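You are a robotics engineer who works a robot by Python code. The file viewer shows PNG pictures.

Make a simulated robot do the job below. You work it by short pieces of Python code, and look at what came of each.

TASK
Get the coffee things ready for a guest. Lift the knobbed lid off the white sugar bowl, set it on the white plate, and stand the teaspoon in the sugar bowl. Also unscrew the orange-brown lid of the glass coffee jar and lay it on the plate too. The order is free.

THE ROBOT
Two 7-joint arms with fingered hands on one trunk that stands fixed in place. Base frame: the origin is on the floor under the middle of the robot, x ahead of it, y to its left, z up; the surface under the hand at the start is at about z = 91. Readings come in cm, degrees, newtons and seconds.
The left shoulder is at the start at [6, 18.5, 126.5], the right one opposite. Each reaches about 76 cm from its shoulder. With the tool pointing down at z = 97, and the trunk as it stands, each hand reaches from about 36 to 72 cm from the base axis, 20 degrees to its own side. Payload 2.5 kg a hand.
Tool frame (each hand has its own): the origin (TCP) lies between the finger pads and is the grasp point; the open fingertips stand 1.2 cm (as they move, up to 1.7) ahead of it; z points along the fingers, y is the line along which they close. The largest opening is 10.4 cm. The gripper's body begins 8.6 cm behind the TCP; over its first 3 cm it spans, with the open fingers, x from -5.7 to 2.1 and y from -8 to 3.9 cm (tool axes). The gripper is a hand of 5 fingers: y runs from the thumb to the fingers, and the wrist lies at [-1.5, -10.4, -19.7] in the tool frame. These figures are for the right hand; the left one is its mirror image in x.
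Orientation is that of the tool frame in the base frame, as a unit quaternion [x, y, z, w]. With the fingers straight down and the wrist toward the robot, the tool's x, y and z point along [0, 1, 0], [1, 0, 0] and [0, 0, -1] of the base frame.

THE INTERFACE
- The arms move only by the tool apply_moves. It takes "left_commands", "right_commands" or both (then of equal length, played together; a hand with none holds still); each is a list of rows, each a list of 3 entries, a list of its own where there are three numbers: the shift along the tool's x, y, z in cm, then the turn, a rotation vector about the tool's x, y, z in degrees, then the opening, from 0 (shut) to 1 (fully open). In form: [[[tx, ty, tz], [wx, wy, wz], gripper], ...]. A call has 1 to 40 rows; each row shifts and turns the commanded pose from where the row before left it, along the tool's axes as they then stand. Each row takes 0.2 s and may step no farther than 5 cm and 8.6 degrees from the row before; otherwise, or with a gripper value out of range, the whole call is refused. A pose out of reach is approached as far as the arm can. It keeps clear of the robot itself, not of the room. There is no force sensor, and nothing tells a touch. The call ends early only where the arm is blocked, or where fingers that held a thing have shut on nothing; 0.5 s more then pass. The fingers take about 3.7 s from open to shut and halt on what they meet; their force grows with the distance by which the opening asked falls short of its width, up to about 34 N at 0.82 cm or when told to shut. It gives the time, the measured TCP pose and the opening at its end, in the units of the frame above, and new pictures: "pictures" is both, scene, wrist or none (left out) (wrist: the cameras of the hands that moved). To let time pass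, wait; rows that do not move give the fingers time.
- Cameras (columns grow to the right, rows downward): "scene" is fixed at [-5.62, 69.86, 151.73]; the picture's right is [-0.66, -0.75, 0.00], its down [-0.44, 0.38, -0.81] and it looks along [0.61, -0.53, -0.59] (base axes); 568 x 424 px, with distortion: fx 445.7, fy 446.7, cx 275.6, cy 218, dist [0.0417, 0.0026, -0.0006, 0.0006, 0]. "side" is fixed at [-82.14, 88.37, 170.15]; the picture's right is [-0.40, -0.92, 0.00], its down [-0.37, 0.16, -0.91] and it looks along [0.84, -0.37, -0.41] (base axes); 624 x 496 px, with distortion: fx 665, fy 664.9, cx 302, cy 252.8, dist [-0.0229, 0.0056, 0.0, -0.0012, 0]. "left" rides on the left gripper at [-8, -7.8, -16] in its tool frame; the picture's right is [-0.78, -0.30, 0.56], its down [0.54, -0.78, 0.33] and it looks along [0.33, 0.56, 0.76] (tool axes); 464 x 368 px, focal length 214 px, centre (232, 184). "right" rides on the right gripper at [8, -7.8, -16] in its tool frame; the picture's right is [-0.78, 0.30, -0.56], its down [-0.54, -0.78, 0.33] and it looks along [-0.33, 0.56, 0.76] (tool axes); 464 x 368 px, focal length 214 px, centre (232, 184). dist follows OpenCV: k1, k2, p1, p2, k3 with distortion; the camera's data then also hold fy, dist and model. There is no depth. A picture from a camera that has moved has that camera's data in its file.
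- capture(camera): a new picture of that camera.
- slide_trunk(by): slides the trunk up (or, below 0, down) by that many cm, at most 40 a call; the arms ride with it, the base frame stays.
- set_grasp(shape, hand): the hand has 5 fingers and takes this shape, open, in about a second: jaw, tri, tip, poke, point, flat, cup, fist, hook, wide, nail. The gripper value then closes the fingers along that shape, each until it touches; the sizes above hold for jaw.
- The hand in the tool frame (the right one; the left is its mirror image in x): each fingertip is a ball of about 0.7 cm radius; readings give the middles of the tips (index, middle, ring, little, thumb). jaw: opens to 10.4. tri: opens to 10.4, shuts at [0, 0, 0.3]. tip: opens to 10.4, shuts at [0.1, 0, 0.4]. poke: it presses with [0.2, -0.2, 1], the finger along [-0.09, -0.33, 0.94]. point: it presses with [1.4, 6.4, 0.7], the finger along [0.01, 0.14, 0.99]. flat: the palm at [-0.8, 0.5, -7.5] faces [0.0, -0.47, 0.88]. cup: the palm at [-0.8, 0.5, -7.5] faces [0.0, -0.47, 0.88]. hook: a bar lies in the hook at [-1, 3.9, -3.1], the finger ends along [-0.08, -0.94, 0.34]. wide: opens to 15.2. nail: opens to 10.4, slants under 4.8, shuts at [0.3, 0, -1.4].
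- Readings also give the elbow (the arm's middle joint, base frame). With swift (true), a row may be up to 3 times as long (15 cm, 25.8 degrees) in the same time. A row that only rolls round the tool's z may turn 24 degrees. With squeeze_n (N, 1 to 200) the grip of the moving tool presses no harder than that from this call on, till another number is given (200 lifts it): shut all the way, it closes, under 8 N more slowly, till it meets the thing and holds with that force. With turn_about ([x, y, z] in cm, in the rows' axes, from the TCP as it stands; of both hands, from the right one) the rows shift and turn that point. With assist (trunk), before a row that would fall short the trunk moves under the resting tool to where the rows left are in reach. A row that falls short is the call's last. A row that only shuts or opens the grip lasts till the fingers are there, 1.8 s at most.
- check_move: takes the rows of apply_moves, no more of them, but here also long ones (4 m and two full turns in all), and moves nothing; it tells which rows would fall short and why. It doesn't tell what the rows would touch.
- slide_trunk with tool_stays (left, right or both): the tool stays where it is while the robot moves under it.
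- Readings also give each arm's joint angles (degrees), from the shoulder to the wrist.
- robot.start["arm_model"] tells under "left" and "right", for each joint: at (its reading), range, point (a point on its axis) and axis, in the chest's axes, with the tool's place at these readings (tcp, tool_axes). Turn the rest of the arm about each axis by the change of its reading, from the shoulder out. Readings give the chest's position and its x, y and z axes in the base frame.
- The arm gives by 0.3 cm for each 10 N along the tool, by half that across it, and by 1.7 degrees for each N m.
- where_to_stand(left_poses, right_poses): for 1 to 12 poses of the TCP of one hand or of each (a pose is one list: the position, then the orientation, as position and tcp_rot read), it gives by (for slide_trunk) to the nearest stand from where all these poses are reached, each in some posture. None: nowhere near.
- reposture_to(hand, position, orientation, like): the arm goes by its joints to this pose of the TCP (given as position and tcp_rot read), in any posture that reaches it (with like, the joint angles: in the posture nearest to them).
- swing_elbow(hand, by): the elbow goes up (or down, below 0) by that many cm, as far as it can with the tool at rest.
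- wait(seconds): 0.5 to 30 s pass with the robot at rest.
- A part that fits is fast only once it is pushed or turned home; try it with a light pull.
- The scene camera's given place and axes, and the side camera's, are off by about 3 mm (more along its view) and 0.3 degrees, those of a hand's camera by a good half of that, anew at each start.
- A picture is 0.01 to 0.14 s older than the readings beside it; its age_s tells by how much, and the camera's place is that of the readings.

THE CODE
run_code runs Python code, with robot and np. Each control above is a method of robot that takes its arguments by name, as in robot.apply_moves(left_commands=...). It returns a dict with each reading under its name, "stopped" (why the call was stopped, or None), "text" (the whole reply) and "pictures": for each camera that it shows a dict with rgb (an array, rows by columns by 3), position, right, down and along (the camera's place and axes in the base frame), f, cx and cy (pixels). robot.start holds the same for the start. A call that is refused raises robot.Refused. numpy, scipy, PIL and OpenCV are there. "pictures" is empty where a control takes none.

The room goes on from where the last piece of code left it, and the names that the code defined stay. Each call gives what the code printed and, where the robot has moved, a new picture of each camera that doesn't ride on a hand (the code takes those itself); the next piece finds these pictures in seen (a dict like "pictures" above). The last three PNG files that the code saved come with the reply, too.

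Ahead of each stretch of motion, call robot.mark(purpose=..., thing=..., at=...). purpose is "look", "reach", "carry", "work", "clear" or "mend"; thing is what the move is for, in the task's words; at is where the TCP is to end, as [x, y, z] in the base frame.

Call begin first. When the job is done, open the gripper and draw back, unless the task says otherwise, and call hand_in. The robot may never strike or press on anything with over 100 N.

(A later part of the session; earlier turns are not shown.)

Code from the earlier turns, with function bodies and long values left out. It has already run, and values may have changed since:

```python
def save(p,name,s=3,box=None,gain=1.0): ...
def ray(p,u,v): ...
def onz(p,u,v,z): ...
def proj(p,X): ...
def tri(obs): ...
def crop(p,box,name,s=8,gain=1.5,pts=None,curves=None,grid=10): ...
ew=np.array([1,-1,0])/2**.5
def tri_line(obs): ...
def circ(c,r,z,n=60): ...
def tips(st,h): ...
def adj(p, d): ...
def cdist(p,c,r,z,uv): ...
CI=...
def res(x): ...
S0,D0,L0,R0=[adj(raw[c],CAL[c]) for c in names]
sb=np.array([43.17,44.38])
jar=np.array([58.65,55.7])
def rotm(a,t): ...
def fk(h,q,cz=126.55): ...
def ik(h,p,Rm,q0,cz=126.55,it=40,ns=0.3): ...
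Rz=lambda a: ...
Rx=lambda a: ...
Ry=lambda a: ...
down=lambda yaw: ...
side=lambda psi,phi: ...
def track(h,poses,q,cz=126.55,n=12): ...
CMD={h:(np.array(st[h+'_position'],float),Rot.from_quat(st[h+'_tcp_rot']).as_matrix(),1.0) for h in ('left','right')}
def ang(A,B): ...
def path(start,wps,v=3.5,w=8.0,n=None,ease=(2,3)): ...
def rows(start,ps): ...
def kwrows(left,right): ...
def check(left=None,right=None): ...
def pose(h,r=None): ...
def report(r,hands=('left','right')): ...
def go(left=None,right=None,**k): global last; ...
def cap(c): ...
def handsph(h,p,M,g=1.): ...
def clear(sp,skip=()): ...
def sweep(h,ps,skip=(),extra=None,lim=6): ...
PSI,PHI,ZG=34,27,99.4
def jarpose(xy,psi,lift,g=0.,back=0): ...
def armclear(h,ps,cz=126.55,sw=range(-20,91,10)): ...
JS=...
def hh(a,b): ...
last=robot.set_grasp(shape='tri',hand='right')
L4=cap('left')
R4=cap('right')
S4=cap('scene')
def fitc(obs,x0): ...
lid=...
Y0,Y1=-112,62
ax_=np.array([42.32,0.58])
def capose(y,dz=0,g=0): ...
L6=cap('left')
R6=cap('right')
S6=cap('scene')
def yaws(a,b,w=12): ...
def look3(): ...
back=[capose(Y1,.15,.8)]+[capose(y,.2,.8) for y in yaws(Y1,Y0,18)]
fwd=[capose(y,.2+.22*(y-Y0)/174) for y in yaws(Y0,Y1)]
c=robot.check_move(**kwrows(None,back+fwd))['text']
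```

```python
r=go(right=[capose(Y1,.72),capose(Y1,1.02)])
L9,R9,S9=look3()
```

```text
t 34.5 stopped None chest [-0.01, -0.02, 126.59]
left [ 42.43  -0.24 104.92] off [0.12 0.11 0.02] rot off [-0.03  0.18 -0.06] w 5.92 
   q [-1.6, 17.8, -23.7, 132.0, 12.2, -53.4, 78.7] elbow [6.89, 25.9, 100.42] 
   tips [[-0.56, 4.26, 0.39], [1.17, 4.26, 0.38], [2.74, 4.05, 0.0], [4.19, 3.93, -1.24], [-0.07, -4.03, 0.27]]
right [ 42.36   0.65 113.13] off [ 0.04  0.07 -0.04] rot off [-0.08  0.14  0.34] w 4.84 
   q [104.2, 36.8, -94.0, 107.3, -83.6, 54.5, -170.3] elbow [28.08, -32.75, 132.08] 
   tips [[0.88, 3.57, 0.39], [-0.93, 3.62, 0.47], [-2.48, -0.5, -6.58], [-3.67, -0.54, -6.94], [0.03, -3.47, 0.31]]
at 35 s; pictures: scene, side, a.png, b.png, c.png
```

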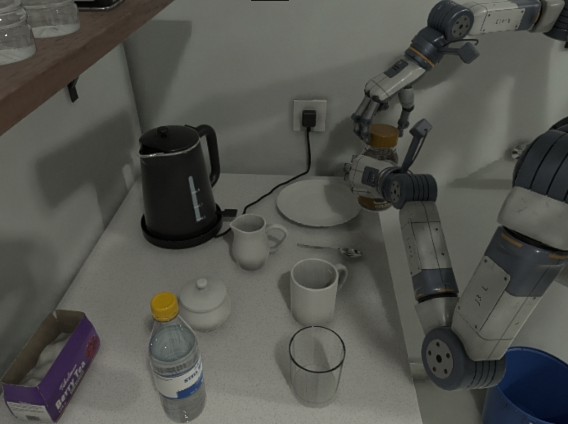

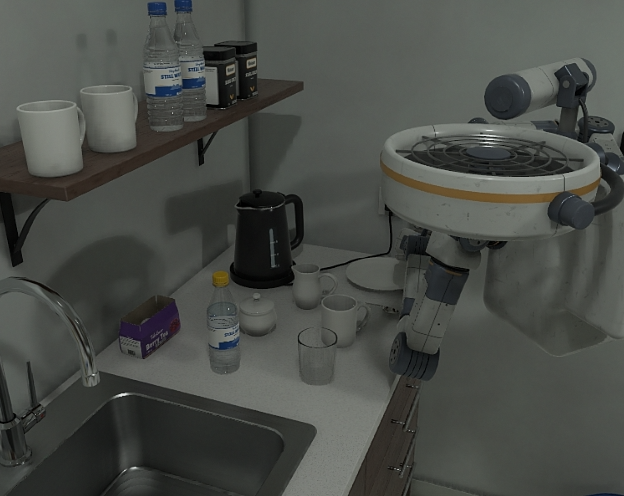

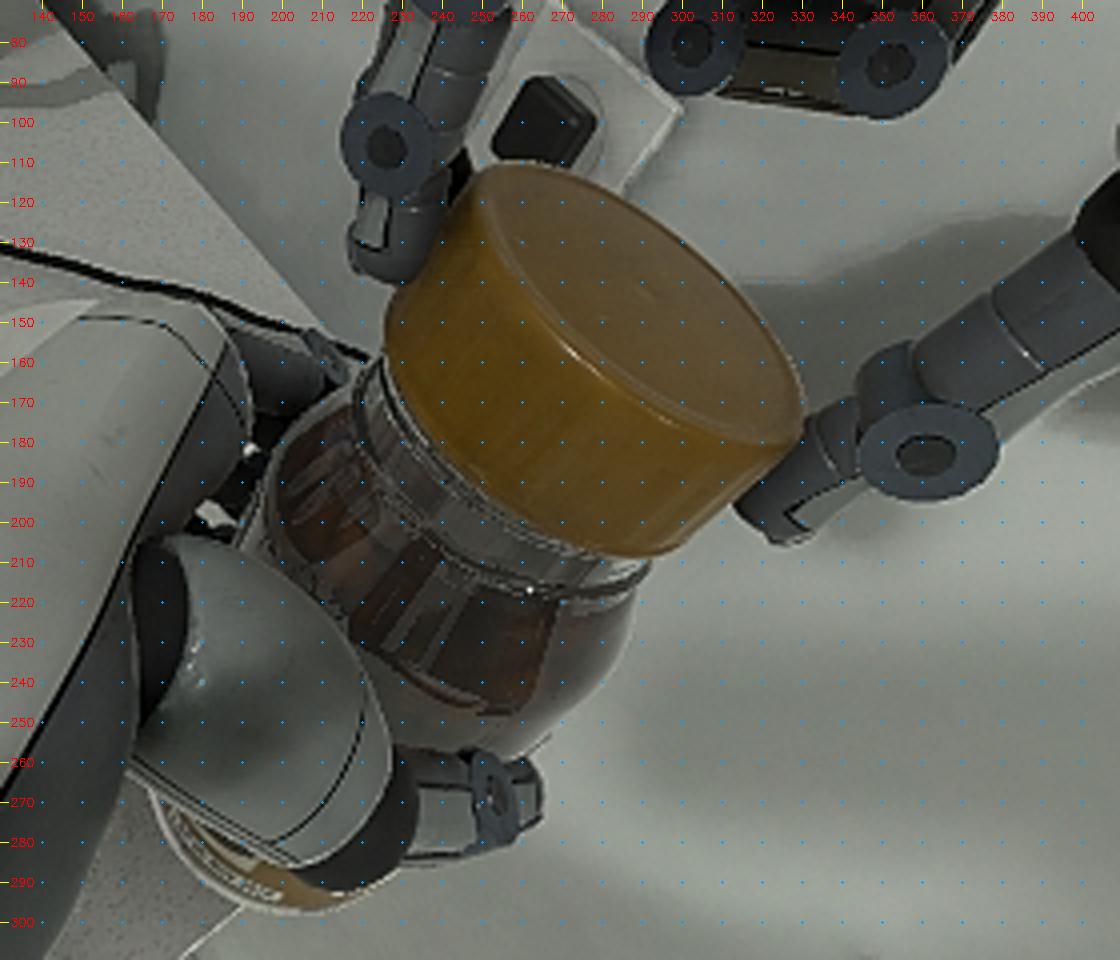

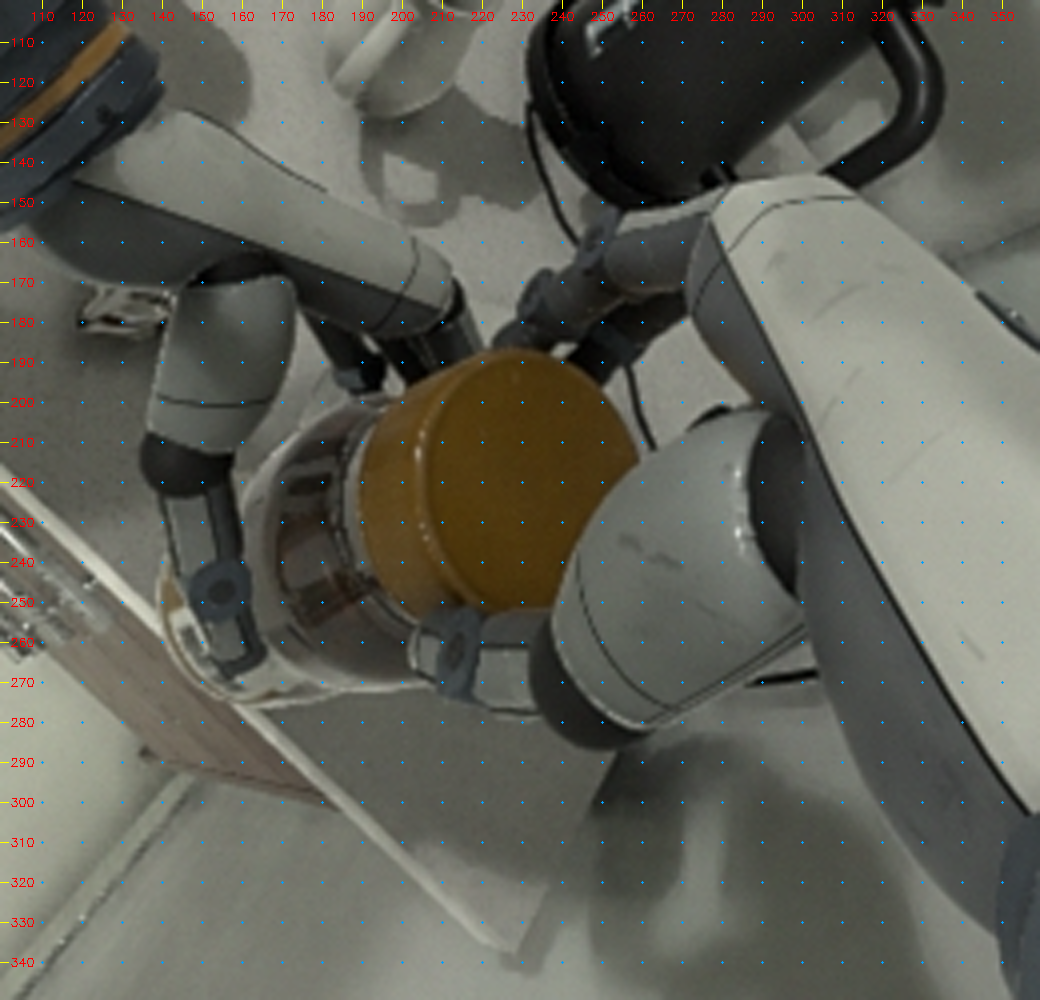

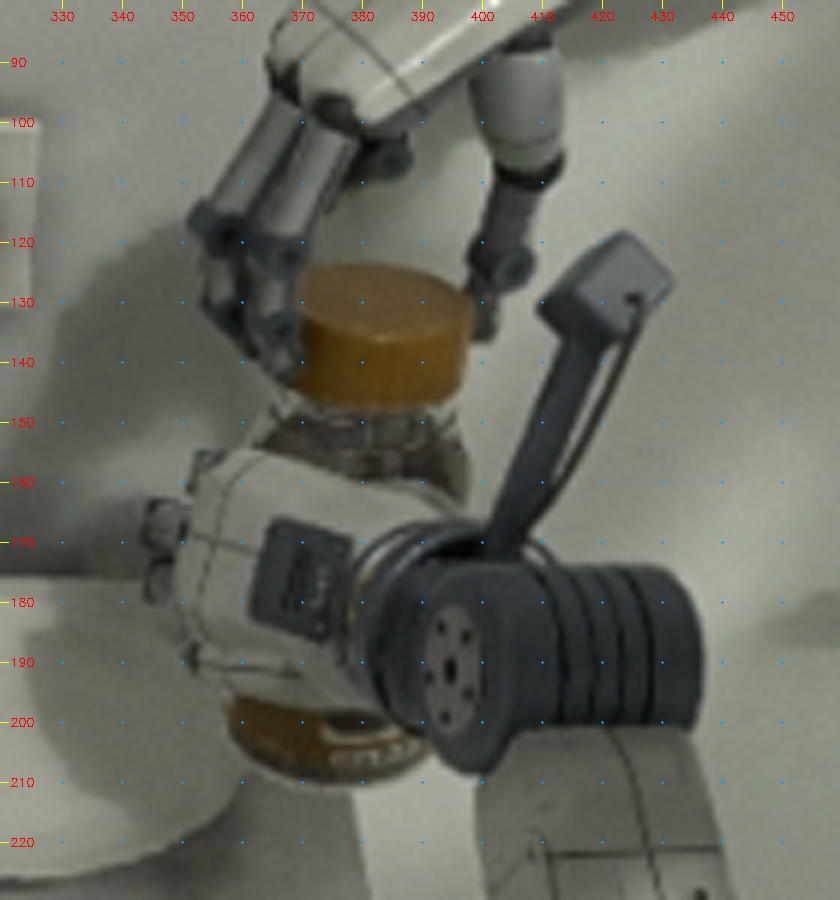

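```python
plate=np.array([54.3,4.97]);jl=plate+4.15*np.array([-.5,-.866])
qa=path(CMD['right'],[(np.r_[ax_,116.6],down(58),0),(np.r_[50,-.5,116],down(25),0),(np.r_[jl,107],down(-5),0),(np.r_[jl,97],down(-25),0)],v=1.6,w=5)
pa=path(CMD['left'],[jarpose([45.5,15],-55,11.5),jarpose([52,35],-18,13.7),jarpose(jar-[2.5,3.5],24,11),jarpose(jar+[-.1,-.15],PSI,2)],v=3,w=6,ease=(3,3))
pa=[CMD['left']]*8+pa
n=max(len(pa),len(qa));print(len(pa),len(qa))
qa=qa+[qa[-1]]*(n-len(qa))
sweep('left',[(a,b,.65) for a,b,c in pa],extra=JS);armclear('left',pa);sweep('right',qa);hh(pa,[(a,b,.6) for a,b,c in qa])
c=robot.check_move(**kwrows(pa,qa))['text'];print(c)
```

```text
34 24
34 rows {'sugar': (4.3, 33), 'knob': (5.7, 33), 'jug': (2.7, 17), 'jughandle': (2.9, 15), 'kettle': (4.9, 22), 'plate': (3.5, 0), 'wall': (2.9, 33), 'counter': (2.2, 33), 'tea': (2.4, 33)}
arm {'jug': (4.5, 33, -10), 'mug': (4.0, 28, 0), 'mughandle': (4.0, 27, -10), 'glass': (2.9, 25, 30), 'counter': (5.5, 17, 10)}
34 rows {'plate': (2.6, 33), 'counter': (4.8, 33)}
[-0.2, 0.9, 2.3, 2.3, 2.2, 2.1, 2.2, 2.2, 2.1, 2.2, 2.9, 4.0, 5.4, 6.4, 5.1, 4.5, 5.0, 6.5, 8.7, 10.8, 12.4, 14.4, 16.5, 17.3, 17.0, 16.7, 16.5, 16.4, 16.6, 16.8, 17.1, 17.6, 18.0, 18.2]
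every row is in reach
left fingertips at the last pose, as now bent (base frame): [[57.4, 60.0, 101.7], [56.8, 59.5, 100.2], [56.0, 58.7, 98.9], [54.6, 57.7, 98.2], [61.8, 53.0, 101.4]]
right fingertips at the last pose, as now bent (base frame): [[56.0, 0.8, 96.7], [55.3, -0.9, 96.7], [50.8, -0.6, 103.6], [50.2, -1.6, 104.1], [49.2, 3.0, 96.8]]
at 35 s; pictures: scene, side
```

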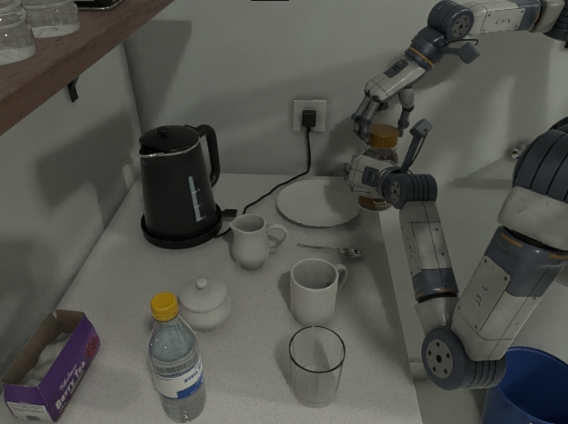

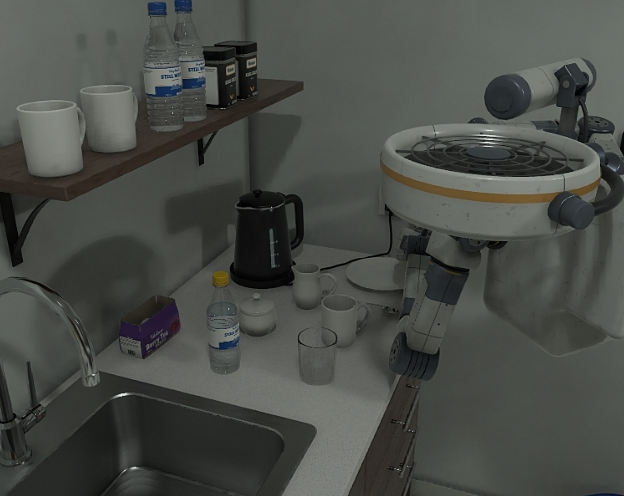

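```python
qa=path(CMD['right'],[(np.r_[ax_,116.8],down(58),0),(np.r_[50,-.8,116.5],down(25),0),(np.r_[jl,107],down(-5),0),(np.r_[jl,97],down(-25),0)],v=1.6,w=5,n=27)
robot.mark(purpose='carry',thing='orange-brown lid of the coffee jar',at=[float(jl[0]),float(jl[1]),93.3])
r=go(pa,qa)
L10,R10,S10,D10=cap('left'),cap('right'),cap('scene'),cap('side')
cv=[circ(plate,9.87,93.22,90),circ(plate,7,91.7,60)]
crop(L10,(100,60,400,330),'a.png',3,gain=1.2)
crop(R10,(40,70,340,350),'b.png',4,gain=1.4,curves=cv)
crop(S10,(265,150,385,240),'c.png',10,curves=cv)
```

```text
t 41.7 stopped None chest [-0.0, 0.03, 126.57]
left [ 59.36  56.12 101.4 ] off [0.06 0.07 0.  ] rot off [-0.05 -0.28 -0.4 ] w 5.84 
   q [45.7, 22.0, 3.2, 42.8, -51.6, -58.7, 148.2] elbow [24.95, 28.54, 110.72] 
   tips [[-0.56, 4.26, 0.39], [1.08, 4.03, 0.37], [2.81, 3.99, 0.08], [4.19, 3.93, -1.24], [0.03, -4.05, 0.33]]
right [52.44  1.41 97.04] off [0.22 0.03 0.04] rot off [-0.03  0.25 -0.07] w 4.83 
   q [93.7, 1.6, -116.6, 76.6, -117.6, 74.4, -69.6] elbow [32.88, -17.6, 127.27] 
   tips [[0.88, 3.57, 0.39], [-0.93, 3.62, 0.47], [-2.48, -0.5, -6.58], [-3.67, -0.54, -6.94], [0.03, -3.47, 0.31]]
at 42 s; pictures: scene, side, a.png, b.png, c.png
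```

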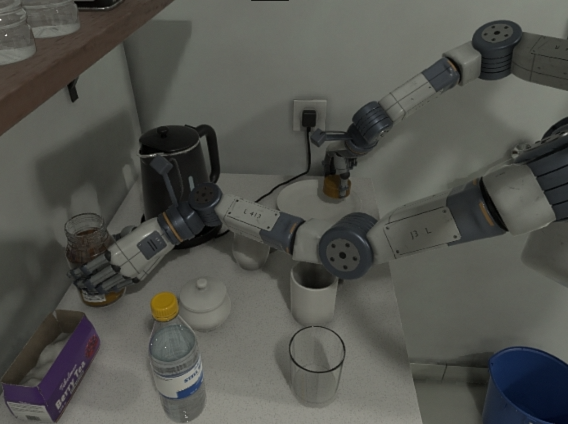

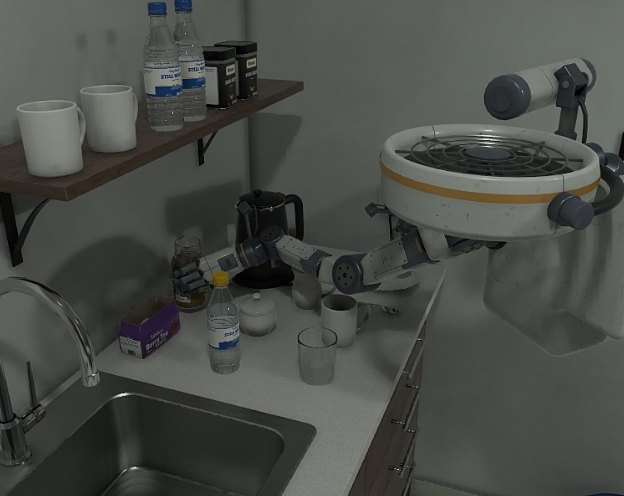

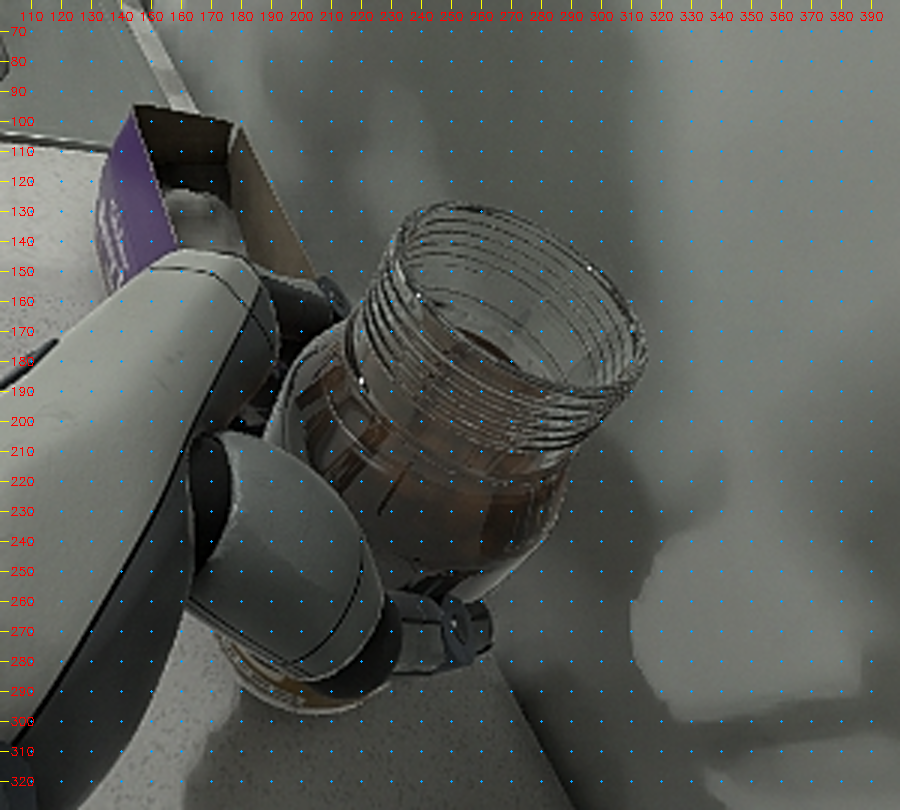

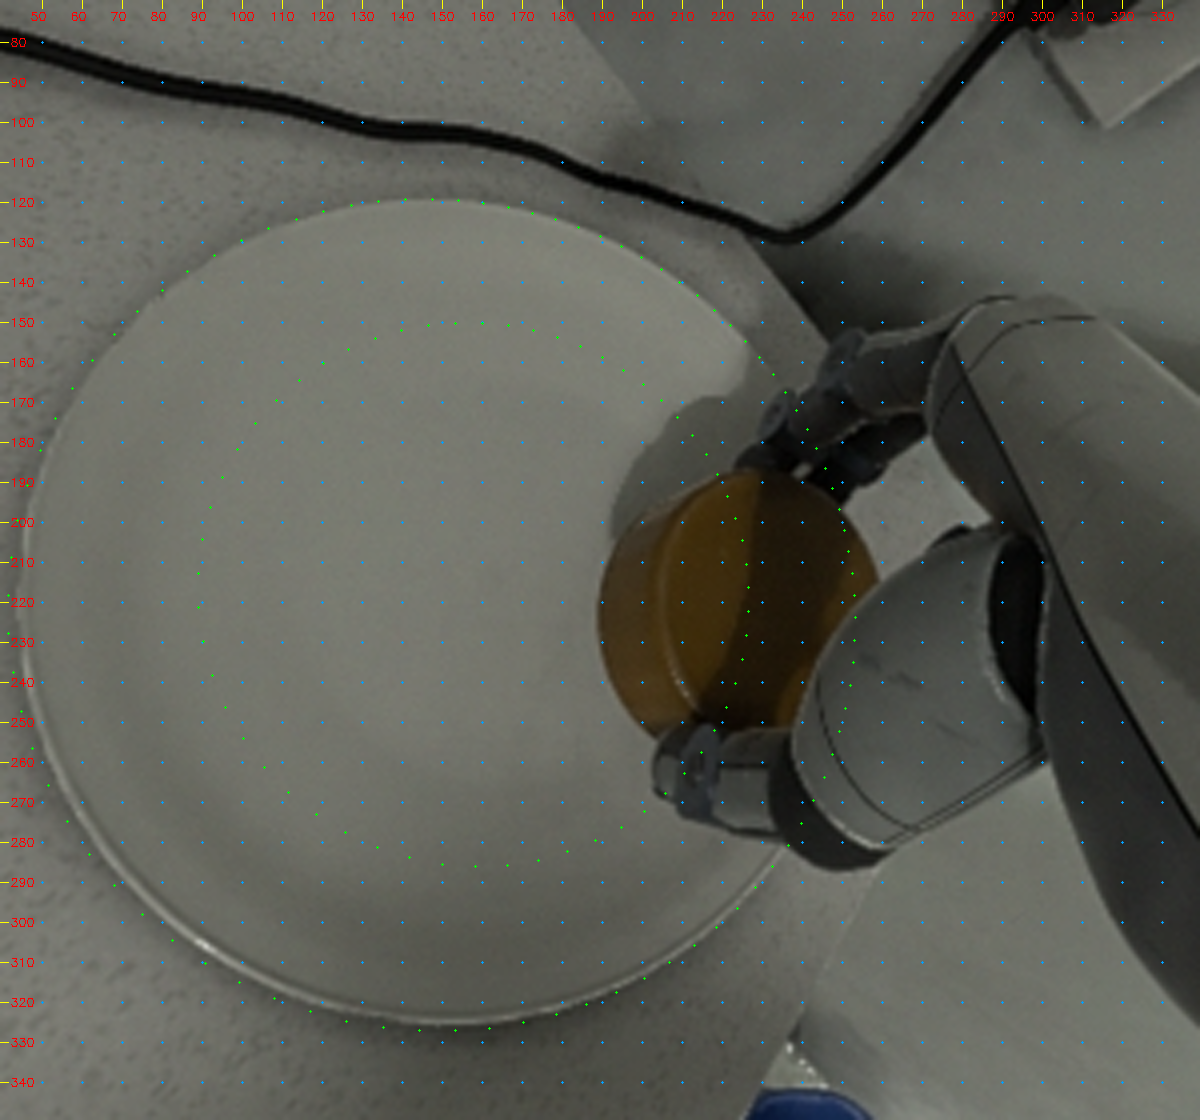

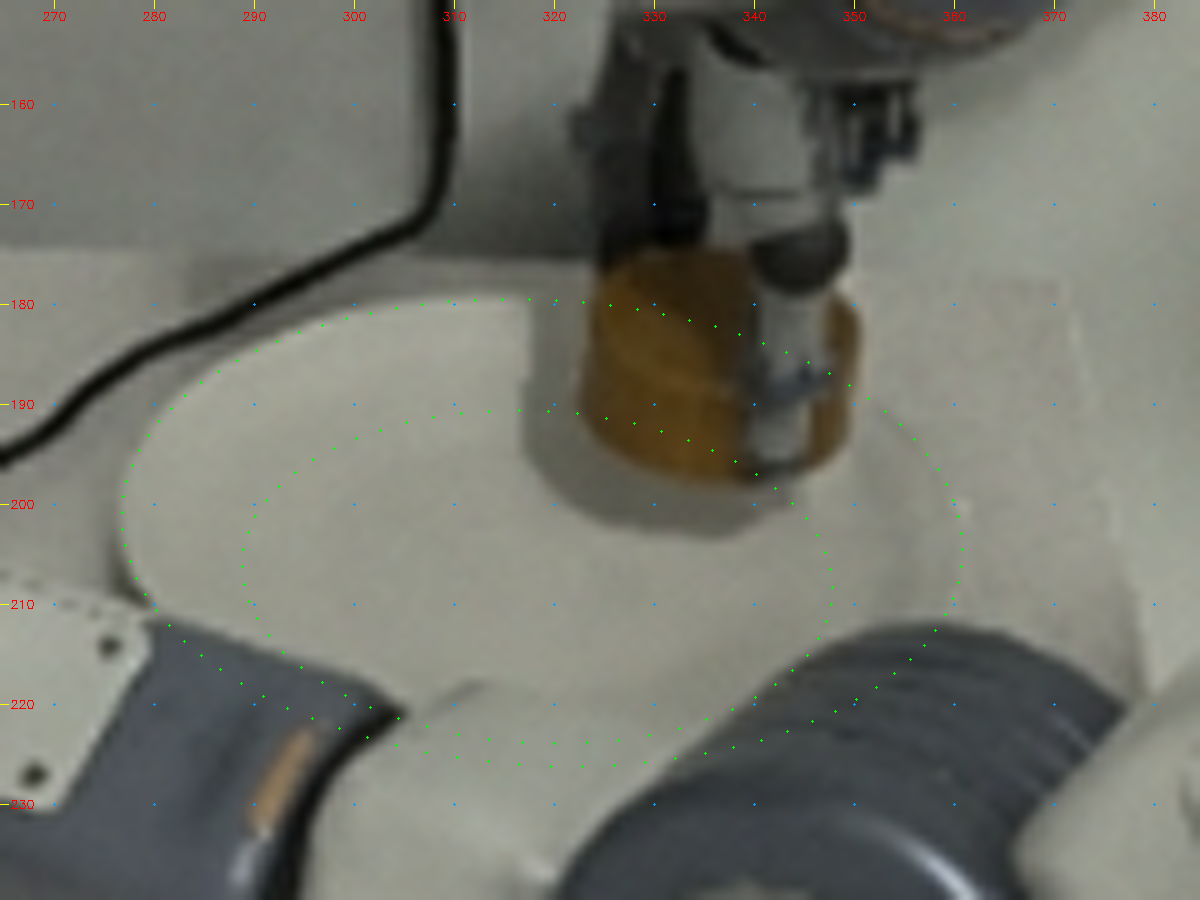

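```python
print('notch',tri([(S10,317.9,186),(R10,222,168)]))
for z in (91.2,91.6,92,92.4):
    a=np.array([onz(S10,u,v,z)[:2] for u,v in [(317,188),(316.7,191),(318,196),(322,200.5),(328,202.5)]])
    b=np.array([onz(R10,u,v,z)[:2] for u,v in [(209,170.5),(200,178),(194,189),(192.3,203)]])
    print(z,a.round(2).tolist(),b.round(2).tolist())
fitc([(R10,[(44.5,220),(147,119),(152,325.5),(90,306.5),(226,155),(236,280),(70,150)]),(S10,[(276.3,202),(290,186),(315,179.2),(361,204)]),(S0,[(285,215.5),(300,222.7),(320,225.7),(345,221.5)]),(D0,CI['plate'][0]['D'])],[54.3,5,9.8,93.2])
p=pose('right')[0]
cv=[circ(p[:2],3.12,p[2]+1),circ(p[:2],3.16,p[2]-1.45)]
crop(R10,(170,160,280,280),'b.png',8,gain=1.6,curves=cv)
crop(S10,(305,160,365,210),'c.png',12,curves=cv)
```

```text
notch (array([60.79, -1.66, 91.64]), [array([ 0.3, -0. ]), array([-0.3, -0.4])])
91.2 [[60.79, -1.28], [59.84, -0.21], [58.0, 1.2], [55.94, 1.9], [54.36, 1.44]] [[60.21, -0.0], [58.94, 1.27], [57.38, 2.06], [55.64, 2.25]]
91.6 [[60.36, -0.81], [59.41, 0.26], [57.58, 1.65], [55.53, 2.35], [53.96, 1.9]] [[60.0, 0.22], [58.75, 1.47], [57.22, 2.24], [55.52, 2.43]]
92 [[59.92, -0.34], [58.98, 0.72], [57.16, 2.11], [55.13, 2.8], [53.57, 2.35]] [[59.79, 0.44], [58.56, 1.66], [57.07, 2.42], [55.39, 2.61]]
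92.4 [[59.48, 0.13], [58.55, 1.18], [56.75, 2.56], [54.72, 3.25], [53.17, 2.8]] [[59.58, 0.65], [58.38, 1.86], [56.91, 2.6], [55.27, 2.79]]
[54.42  4.89  9.87 93.13] [ 0.09 -0.02 -0.03  0.    0.04  0.03 -0.16 -0.09  0.3  -0.05 -0.09 -0.03  0.04  0.08  0.08  0.04 -0.1   0.03 -0.07 -0.01 -0.04]
at 42 s; pictures: b.png, c.png
```

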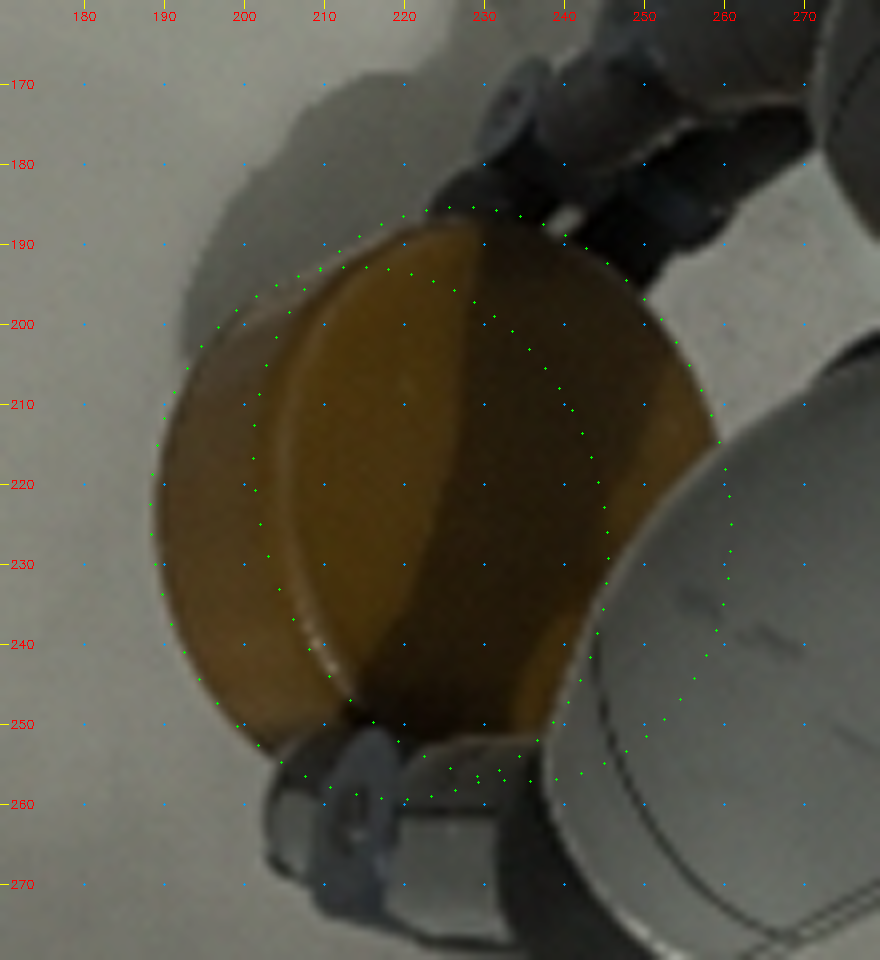

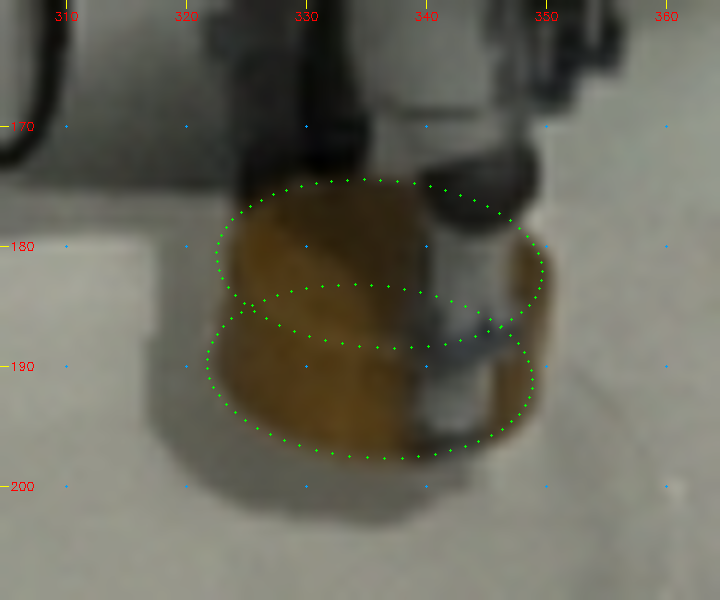

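```python
pb=path(CMD['left'],[jarpose(jar+[-.1,-.15],PSI,-.22)],n=7)
qb=path(CMD['right'],[(np.r_[jl+[0,.1],93.25],down(-25),0)],n=7)
r=go(pb,qb)
L11,R11,S11=cap('left'),cap('right'),cap('scene')
p=pose('right')[0]
cv=[circ(p[:2],3.12,p[2]+1),circ(p[:2],3.16,p[2]-1.45)]
crop(R11,(170,160,280,280),'b.png',8,gain=1.6,curves=cv)
crop(S11,(305,170,365,220),'c.png',12,curves=cv)
crop(S11,(50,210,150,330),'a.png',8,curves=[circ(jar,3.4,91)])
```

```text
t 43.6 stopped None chest [-0.06, -0.01, 126.58]
left [59.22 56.12 99.37] off [-0.08  0.07  0.19] rot off [ 0.09 -0.03  0.14] w 5.84 
   q [47.4, 21.8, 1.8, 35.5, -54.3, -56.3, 154.2] elbow [25.88, 28.56, 110.95] 
   tips [[-0.55, 4.31, 0.37], [1.08, 4.03, 0.37], [2.75, 4.01, 0.04], [4.19, 3.93, -1.24], [-0.13, -3.98, 0.27]]
right [52.42  1.67 93.54] off [0.2  0.19 0.29] rot off [0.04 0.16 0.25] w 4.83 
   q [89.0, -0.4, -118.9, 72.4, -120.5, 71.5, -68.2] elbow [32.8, -16.63, 125.34] 
   tips [[0.88, 3.57, 0.39], [-0.93, 3.62, 0.47], [-2.48, -0.5, -6.58], [-3.67, -0.54, -6.94], [0.03, -3.47, 0.31]]
at 44 s; pictures: scene, side, b.png, c.png, a.png
```

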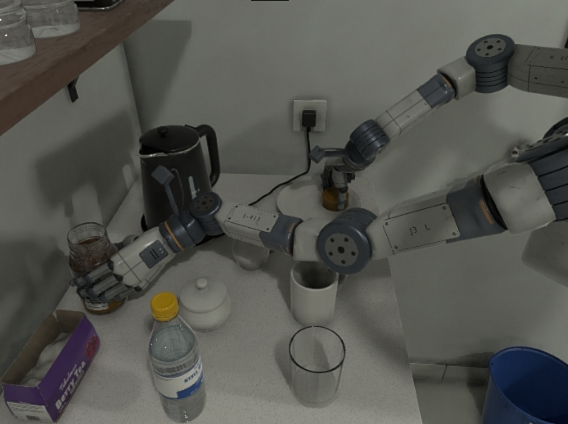

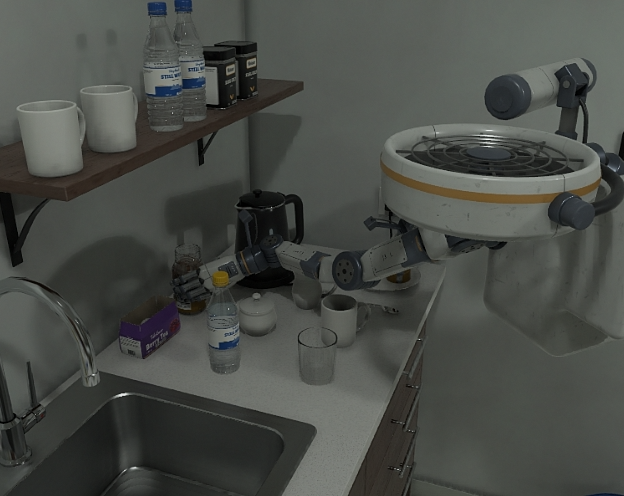

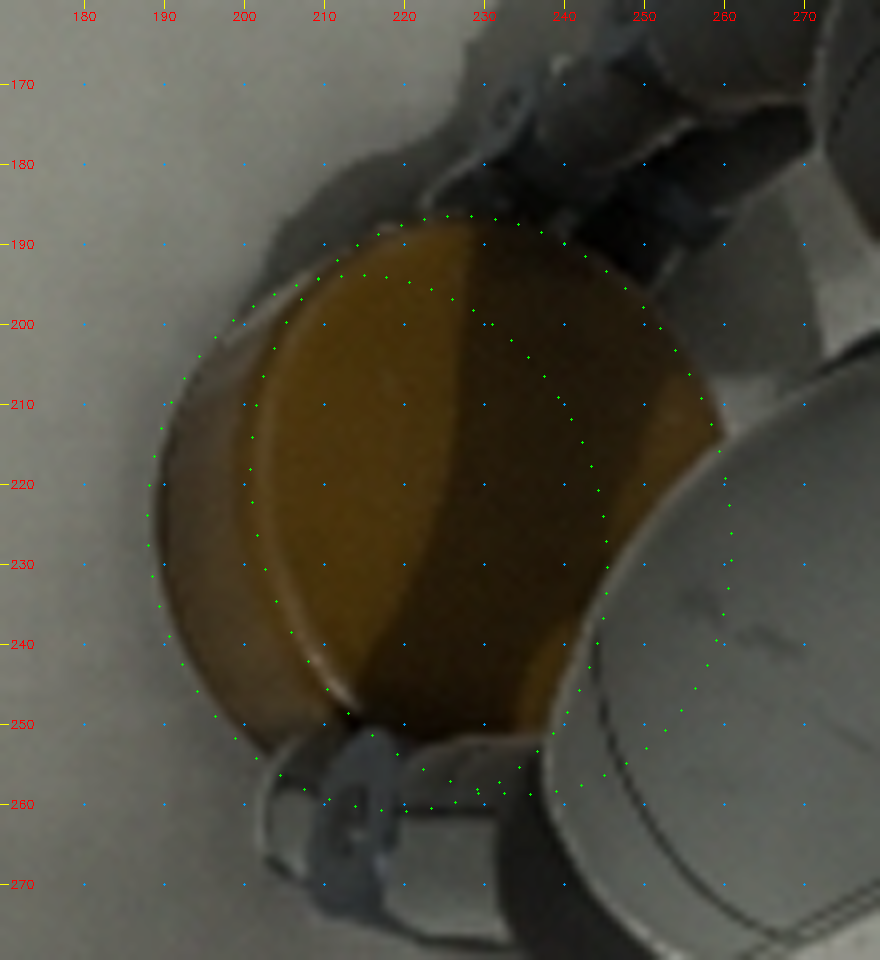

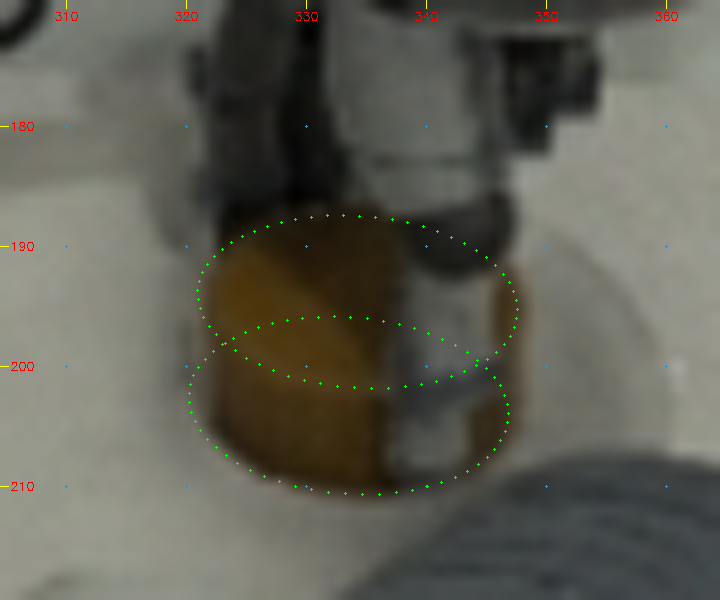

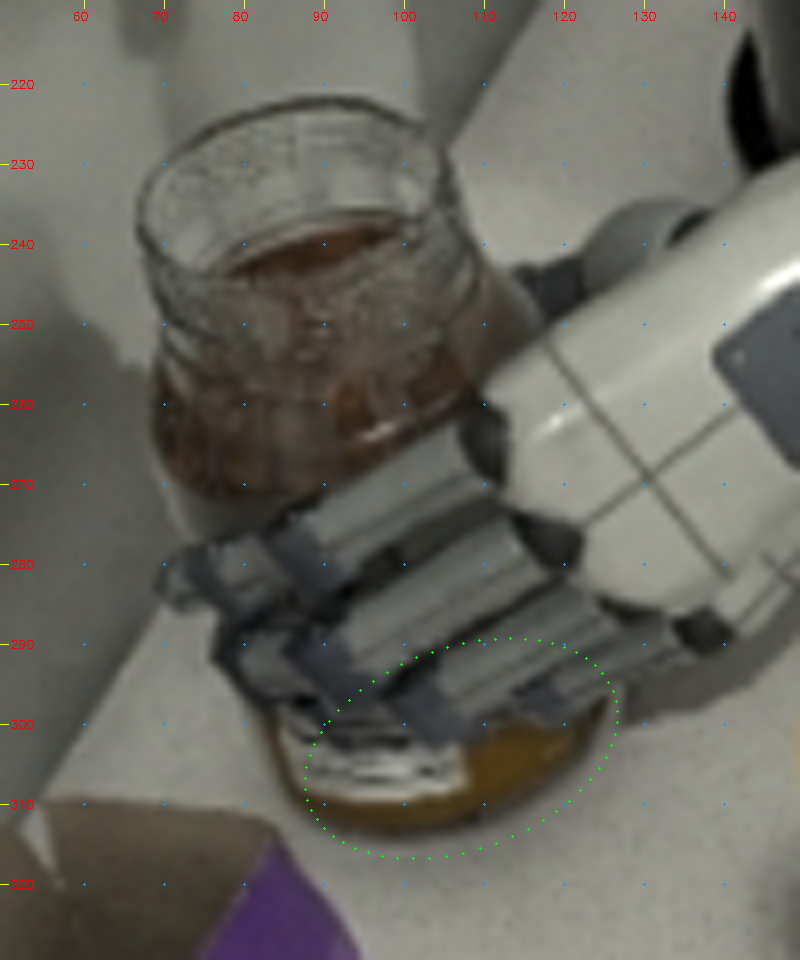

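```python
for p_,u,v in [(S10,515,152),(R4,249,104),(R4,254,125),(R4,339,111),(S10,308,117)]:
    o,d=ray(p_,u,v);print(o+d*(50.3-o@ew)/(d@ew), o+d*(44.3-o@ew)/(d@ew))
print(tri([(S4,326.3,100),(L4,299,97)]),tri([(S4,293,99.5),(L4,267,70)]))
ol=(CMD['left'][0],CMD['left'][1],1.);orr=(CMD['right'][0],CMD['right'][1],.8)
KY=85
pc=path(ol,[jarpose(jar,PSI,5.5,1,7.5),(np.r_[sb+[3,2],108],side(15,60),1),(np.r_[sb,105.5],down(KY),1)],v=2.5,w=7.5)
qc=path(orr,[(np.r_[jl+[0,.1],99],down(-25),.8),([46,-5,104],down(-22),.8),([37.5,-12,106],down(-20),.8)],n=len(pc))
sweep('left',pc);armclear('left',pc);sweep('right',qc);armclear('right',qc,sw=range(0,130,10))
print([round(float((np.hypot(*(s[:,:2]-jar).T)-3.9-s[:,3]).min()),1) for s in [handsph('left',*a) for a in pc]])
sl=np.array([54.42,4.89])+3.9*np.array([.5,.866])
check(pc+[(np.r_[sb,100.1],down(KY),.2),(np.r_[sb,108],down(KY),.2),(np.r_[sl,108],down(45),.2),(np.r_[sl,95],down(45),.2),(np.r_[sl,102],down(45),.2),([45.5,17,100],down(121.7),.2),([45.5,17,91.5],down(121.7),.2),([45.5,17,105],down(121.7),.2),([45,45,113],side(20,28),.2),([45,45,102],side(20,28),.2)],qc)
```

```text
[ 31.23 -39.9   99.35] [ 29.11 -33.54 102.39]
[ 35.54 -35.59 104.22] [ 40.33 -22.32 113.59]
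[ 25.8  -45.33  92.22] [ 33.6  -29.05 105.3 ]
[-23.54 -94.68  92.75] [ -0.51 -63.15 105.66]
[ 67.45  -3.69 107.55] [ 63.23   0.58 110.11]
(array([ 67.03,  -9.38, 110.34]), [array([-0.2,  0.6]), array([ 0.9, -0.6])]) (array([ 73.25,  -3.94, 110.12]), [array([-0.1,  0.4]), array([ 0.5, -0.5])])
17 rows {'sugar': (2.6, 0), 'knob': (3.2, 3), 'bottle': (4.4, 10), 'btop': (5.0, 12), 'jug': (2.7, 0), 'wall': (4.2, 0), 'counter': (5.0, 0), 'tea': (1.5, 1)}
arm {'sugar': (6.5, 0, 10), 'knob': (6.6, 0, 60), 'jug': (3.1, 0, -20), 'mug': (2.4, 3, 0), 'mughandle': (3.2, 4, -10), 'glass': (2.7, 6, 30)}
17 rows {'plate': (-0.4, 0), 'rwall': (5.0, 8), 'counter': (1.8, 0)}
arm {'rwall': (0.7, 16, 90)}
[1.2, 1.3, 1.8, 2.8, 4.1, 5.5, 6.5, 7.3, 8.0, 8.7, 9.3, 9.9, 10.3, 10.5, 10.5, 10.3, 10.2]
left hand would fall short: row 23, 24, 25, 26 (row 23: the arm would meet the robot's body; short by 9.3 cm and 52.0 degrees; another posture of the arm reaches the last pose; with assist the robot looks for a place from which the rows are in reach)
left fingertips at the last pose, as now bent (base frame): [[44.2, 49.4, 102.4], [43.5, 48.9, 100.9], [42.4, 48.4, 99.6], [40.8, 47.8, 98.9], [46.7, 41.5, 102.0]]
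right fingertips at the last pose, as now bent (base frame): [[41.3, -12.3, 105.6], [40.8, -14.0, 105.6], [36.3, -14.1, 112.5], [35.8, -15.2, 113.0], [34.4, -10.7, 105.7]]
at 44 s; pictures: scene, side
```

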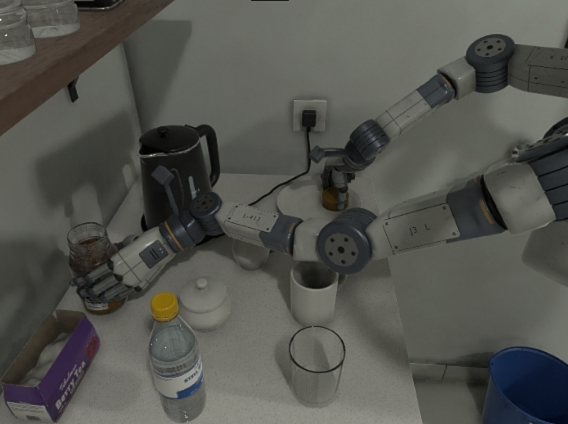

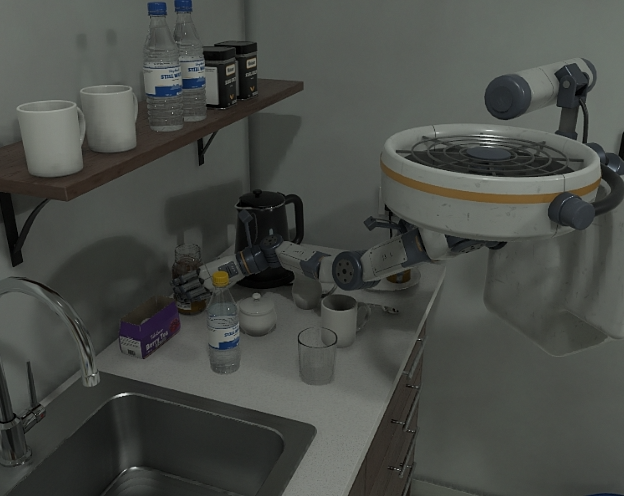

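```python
def chk(left=None,right=None):
    f=lambda l:[(np.array(a[0],float),a[1],a[2]) for a in l] if l else None
    t=robot.check_move(**kwrows(f(left),f(right)))['text'];print('\n'.join(l for l in t.split('\n') if 'fingertips' not in l))
base=[pc[4],pc[9],pc[-1],(np.r_[sb,100.1],down(KY),.2),(np.r_[sb,108],down(KY),.2),(np.r_[sl,108],down(45),.2),(np.r_[sl,95],down(45),.2),(np.r_[sl,102],down(45),.2)]
B=[([45.5,17,100],down(121.7),.2),([45.5,17,91.5],down(121.7),.2),([45.5,17,105],down(121.7),.2),([45,45,113],side(20,28),.2),([45,45,102],side(20,28),.2)]
A=[([45.5,17,100],down(-58.3),.2),([45.5,17,91.5],down(-58.3),.2),([45.5,17,105],down(-58.3),.2),([45,45,113],side(20,150)if 0 else Rz(78)@down(-58.3)@Ry(60),.2)]
for park in [([37.5,-12,106],down(-20),.8),([36,-24,104],down(0),.8)]:
    chk(base+B,[qc[5],park]);chk(base+A[:3],[qc[5],park])
for q,e,pts,mg in track('left',[(a[0],a[1]) for a in base+B],np.array(last['left_joint angles'])): print(q.round(0),round(e,1),round(mg),pts[3].round(0),pts[5].round(0))
```

```text
left hand would fall short: row 9, 10, 11, 12 (row 9: the arm would meet the robot's body; short by 9.3 cm and 52.0 degrees; another posture of the arm reaches the last pose; with assist the robot looks for a place from which the rows are in reach)
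every row is in reach
left hand would fall short: row 9, 10, 11, 12 (row 9: the arm would meet the robot's body; short by 9.3 cm and 52.0 degrees; another posture of the arm reaches the last pose; with assist the robot looks for a place from which the rows are in reach)
every row is in reach
[ 32.   3.  28.  83. -61. -61. 119.] 0.0 23 [ 22.  21. 105.] [ 43.  33. 113.]
[ 38.   1.  32. 105. -45. -90.  65.] 0.0 24 [ 24.  20. 106.] [ 38.  33. 123.]
[ 52.  -7.  43.  97. -63. -92.  21.] 0.0 16 [ 28.  16. 111.] [ 41.  34. 125.]
[ 43.  -6.  42.  95. -56. -89.  28.] 0.0 15 [ 25.  17. 108.] [ 41.  34. 120.]
[ 57.  -9.  45.  97. -67. -92.  18.] 0.0 14 [ 29.  16. 113.] [ 41.  34. 128.]
[  55.  -15.  -16.   73.  -31. -109.   51.] 0.0 5 [ 28.  11. 113.] [ 48.   2. 128.]
[ 49.   0. -43.  66.  -5. -98.  77.] 0.0 6 [ 27.  17. 110.] [ 48.   2. 115.]
[  77.   13.  -79.   72.   38. -100.   98.] 0.0 12 [ 32.  23. 121.] [ 48.   2. 122.]
[  98.   16. -119.   70.  101. -104.  171.] 0.0 1 [ 32.  24. 129.] [ 50.   7. 120.]
[  81.   15. -111.   61.   87. -102.  170.] 0.0 1 [ 32.  23. 122.] [ 50.   7. 111.]
[ 107.   15. -124.   72.  109. -105.  169.] 0.0 1 [ 32.  24. 133.] [ 50.   7. 125.]
[  46.   81.  -56.  125.   13. -100.  171.] 3.9 0 [ 11.  45. 123.] [ 32.  29. 121.]
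[  2.   4.  21. 114. -40. -63. 113.] 0.0 2 [  9.  21. 100.] [ 32.  29. 110.]
at 44 s; pictures: scene, side
```

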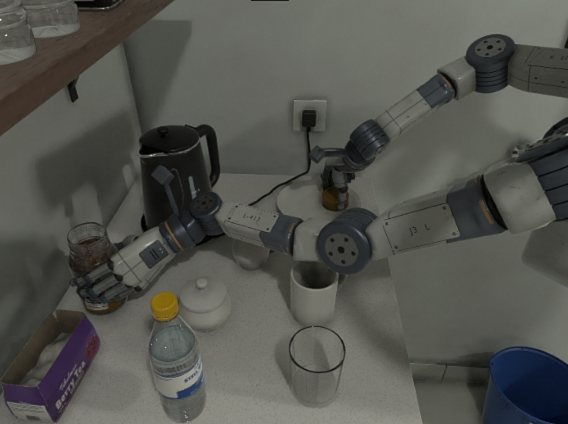

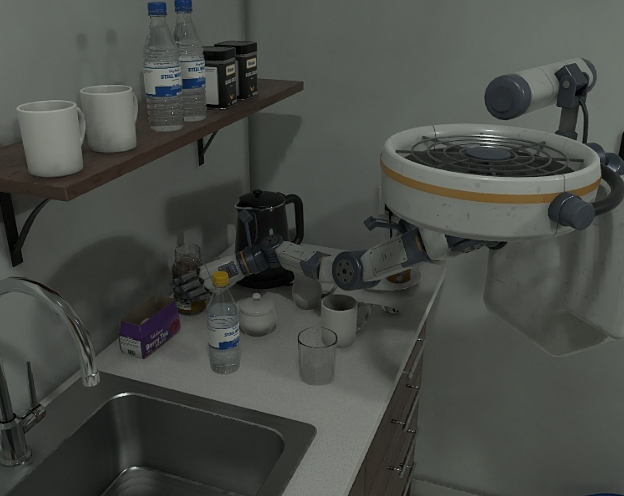

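```python
print('jug handle outer',tri([(S0,287.5,234),(D0,336.5,283),(L0,368.5,172),(R0,48,184)]))
print('jug handle top',tri([(S0,276,224.5),(D0,326,273),(L0,355,167.5),(R0,39,161)]))
print('mug handle outer',tri([(S0,346,270),(D0,369,312),(L0,435,235)]))
def spoonR(az,th,roll):
    # spoon tip (tool -x) points to azimuth az, th degrees below level; roll about the spoon
    return Rz(az-211.7)@down(-58.3)@Ry(th)@Rx(roll)
base2=[pc[4],pc[9],(np.r_[sb,105.5],down(30),.2),(np.r_[sb,100.1],down(30),.2),(np.r_[sb,108],down(30),.2),(np.r_[sl,108],down(-25),.2),(np.r_[sl,95],down(-25),.2),(np.r_[sl,102],down(-25),.2)]
park=([37.5,-14,106],down(-15),.8)
chk(base2+B,[qc[5],park])
for az,th,roll in [(260,62,0),(260,62,25),(260,62,-25),(235,62,0),(235,62,-25),(212,62,0),(212,62,-25)]:
    M=spoonR(az,th,roll);p=np.r_[sb,92]+11.5*M[:,0]
    print(az,th,roll,'tipdir',-M[:,0],'tcp',p,'cam',p+M@[-8,-7.8,-16],'wrist',p+M@[1.5,-10.4,-19.7]);sweep('left',[(p,M,.1)])
    chk(base2+A[:3]+[(p+[0,0,11],M,.1),(p,M,.1)],[qc[5],park])
```

```text
jug handle outer (array([45.42, 23.09, 97.84]), [array([-0.3,  0.2]), array([-0.1, -0.1]), array([1. , 0.2]), array([ 0.1, -0.7])])
jug handle top (array([ 46.81,  25.02, 100.33]), [array([-0.9,  0.2]), array([ 0.8, -0.3]), array([-0.5,  0.1]), array([0. , 0.7])])
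mug handle outer (array([31.13, 21.86, 97.14]), [array([-0.1,  1.4]), array([ 0.7, -0.9]), array([-0.8, -0.3])])
left hand would fall short: row 12, 13 (row 12: joint 3, 7 at its end (1 is at the shoulder); short by 23.5 cm and 51.0 degrees; another posture of the arm reaches the last pose; with assist the robot looks for a place from which the rows are in reach)
260 62 0 tipdir [-0.08 -0.46 -0.88] tcp [ 44.11  49.7  102.15] cam [ 33.32  33.44 102.6 ] wrist [ 30.97  35.07 112.73]
1 rows {'sugar': (2.6, 0), 'knob': (2.7, 0), 'mug': (-0.4, 0), 'mughandle': (5.1, 0)}
every row is in reach
260 62 25 tipdir [-0.08 -0.46 -0.88] tcp [ 44.11  49.7  102.15] cam [ 40.42  30.58 103.45] wrist [ 39.74  31.23 113.92]
1 rows {'sugar': (2.5, 0), 'knob': (2.5, 0), 'jug': (3.9, 0), 'jughandle': (4.8, 0), 'mug': (2.6, 0)}
every row is in reach
260 62 -25 tipdir [-0.08 -0.46 -0.88] tcp [ 44.11  49.7  102.15] cam [ 28.12  38.66 100.35] wrist [ 24.68  41.77 109.8 ]
1 rows {'sugar': (2.8, 0), 'knob': (2.0, 0), 'bottle': (4.2, 0), 'btop': (5.6, 0), 'mug': (3.9, 0), 'glass': (-0.7, 0)}
every row is in reach
235 62 0 tipdir [-0.27 -0.38 -0.88] tcp [ 46.27  48.8  102.15] cam [ 29.62  38.63 102.6 ] wrist [ 28.17  41.1  112.73]
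1 rows {'sugar': (2.6, 0), 'knob': (2.7, 0), 'bottle': (5.8, 0), 'mug': (3.6, 0), 'glass': (1.5, 0)}
every row is in reach
235 62 -25 tipdir [-0.27 -0.38 -0.88] tcp [ 46.27  48.8  102.15] cam [ 27.11  45.56 100.35] wrist [ 25.31  49.83 109.8 ]
1 rows {'sugar': (2.8, 0), 'knob': (2.0, 0), 'bottle': (-0.1, 0), 'btop': (1.0, 0), 'glass': (1.2, 0)}
every row is in reach
212 62 0 tipdir [-0.4  -0.25 -0.88] tcp [ 47.75  47.24 102.15] cam [ 28.45  44.38 102.6 ] wrist [ 28.08  47.22 112.73]
1 rows {'sugar': (2.6, 0), 'knob': (2.7, 0), 'bottle': (3.1, 0), 'btop': (2.7, 0), 'glass': (2.0, 0)}
every row is in reach
212 62 -25 tipdir [-0.4  -0.25 -0.88] tcp [ 47.75  47.24 102.15] cam [ 28.84  51.74 100.35] wrist [ 28.86  56.37 109.8 ]
1 rows {'sugar': (2.8, 0), 'knob': (2.0, 0), 'bottle': (-2.5, 0), 'btop': (-3.5, 0)}
every row is in reach
at 44 s; pictures: scene, side
```

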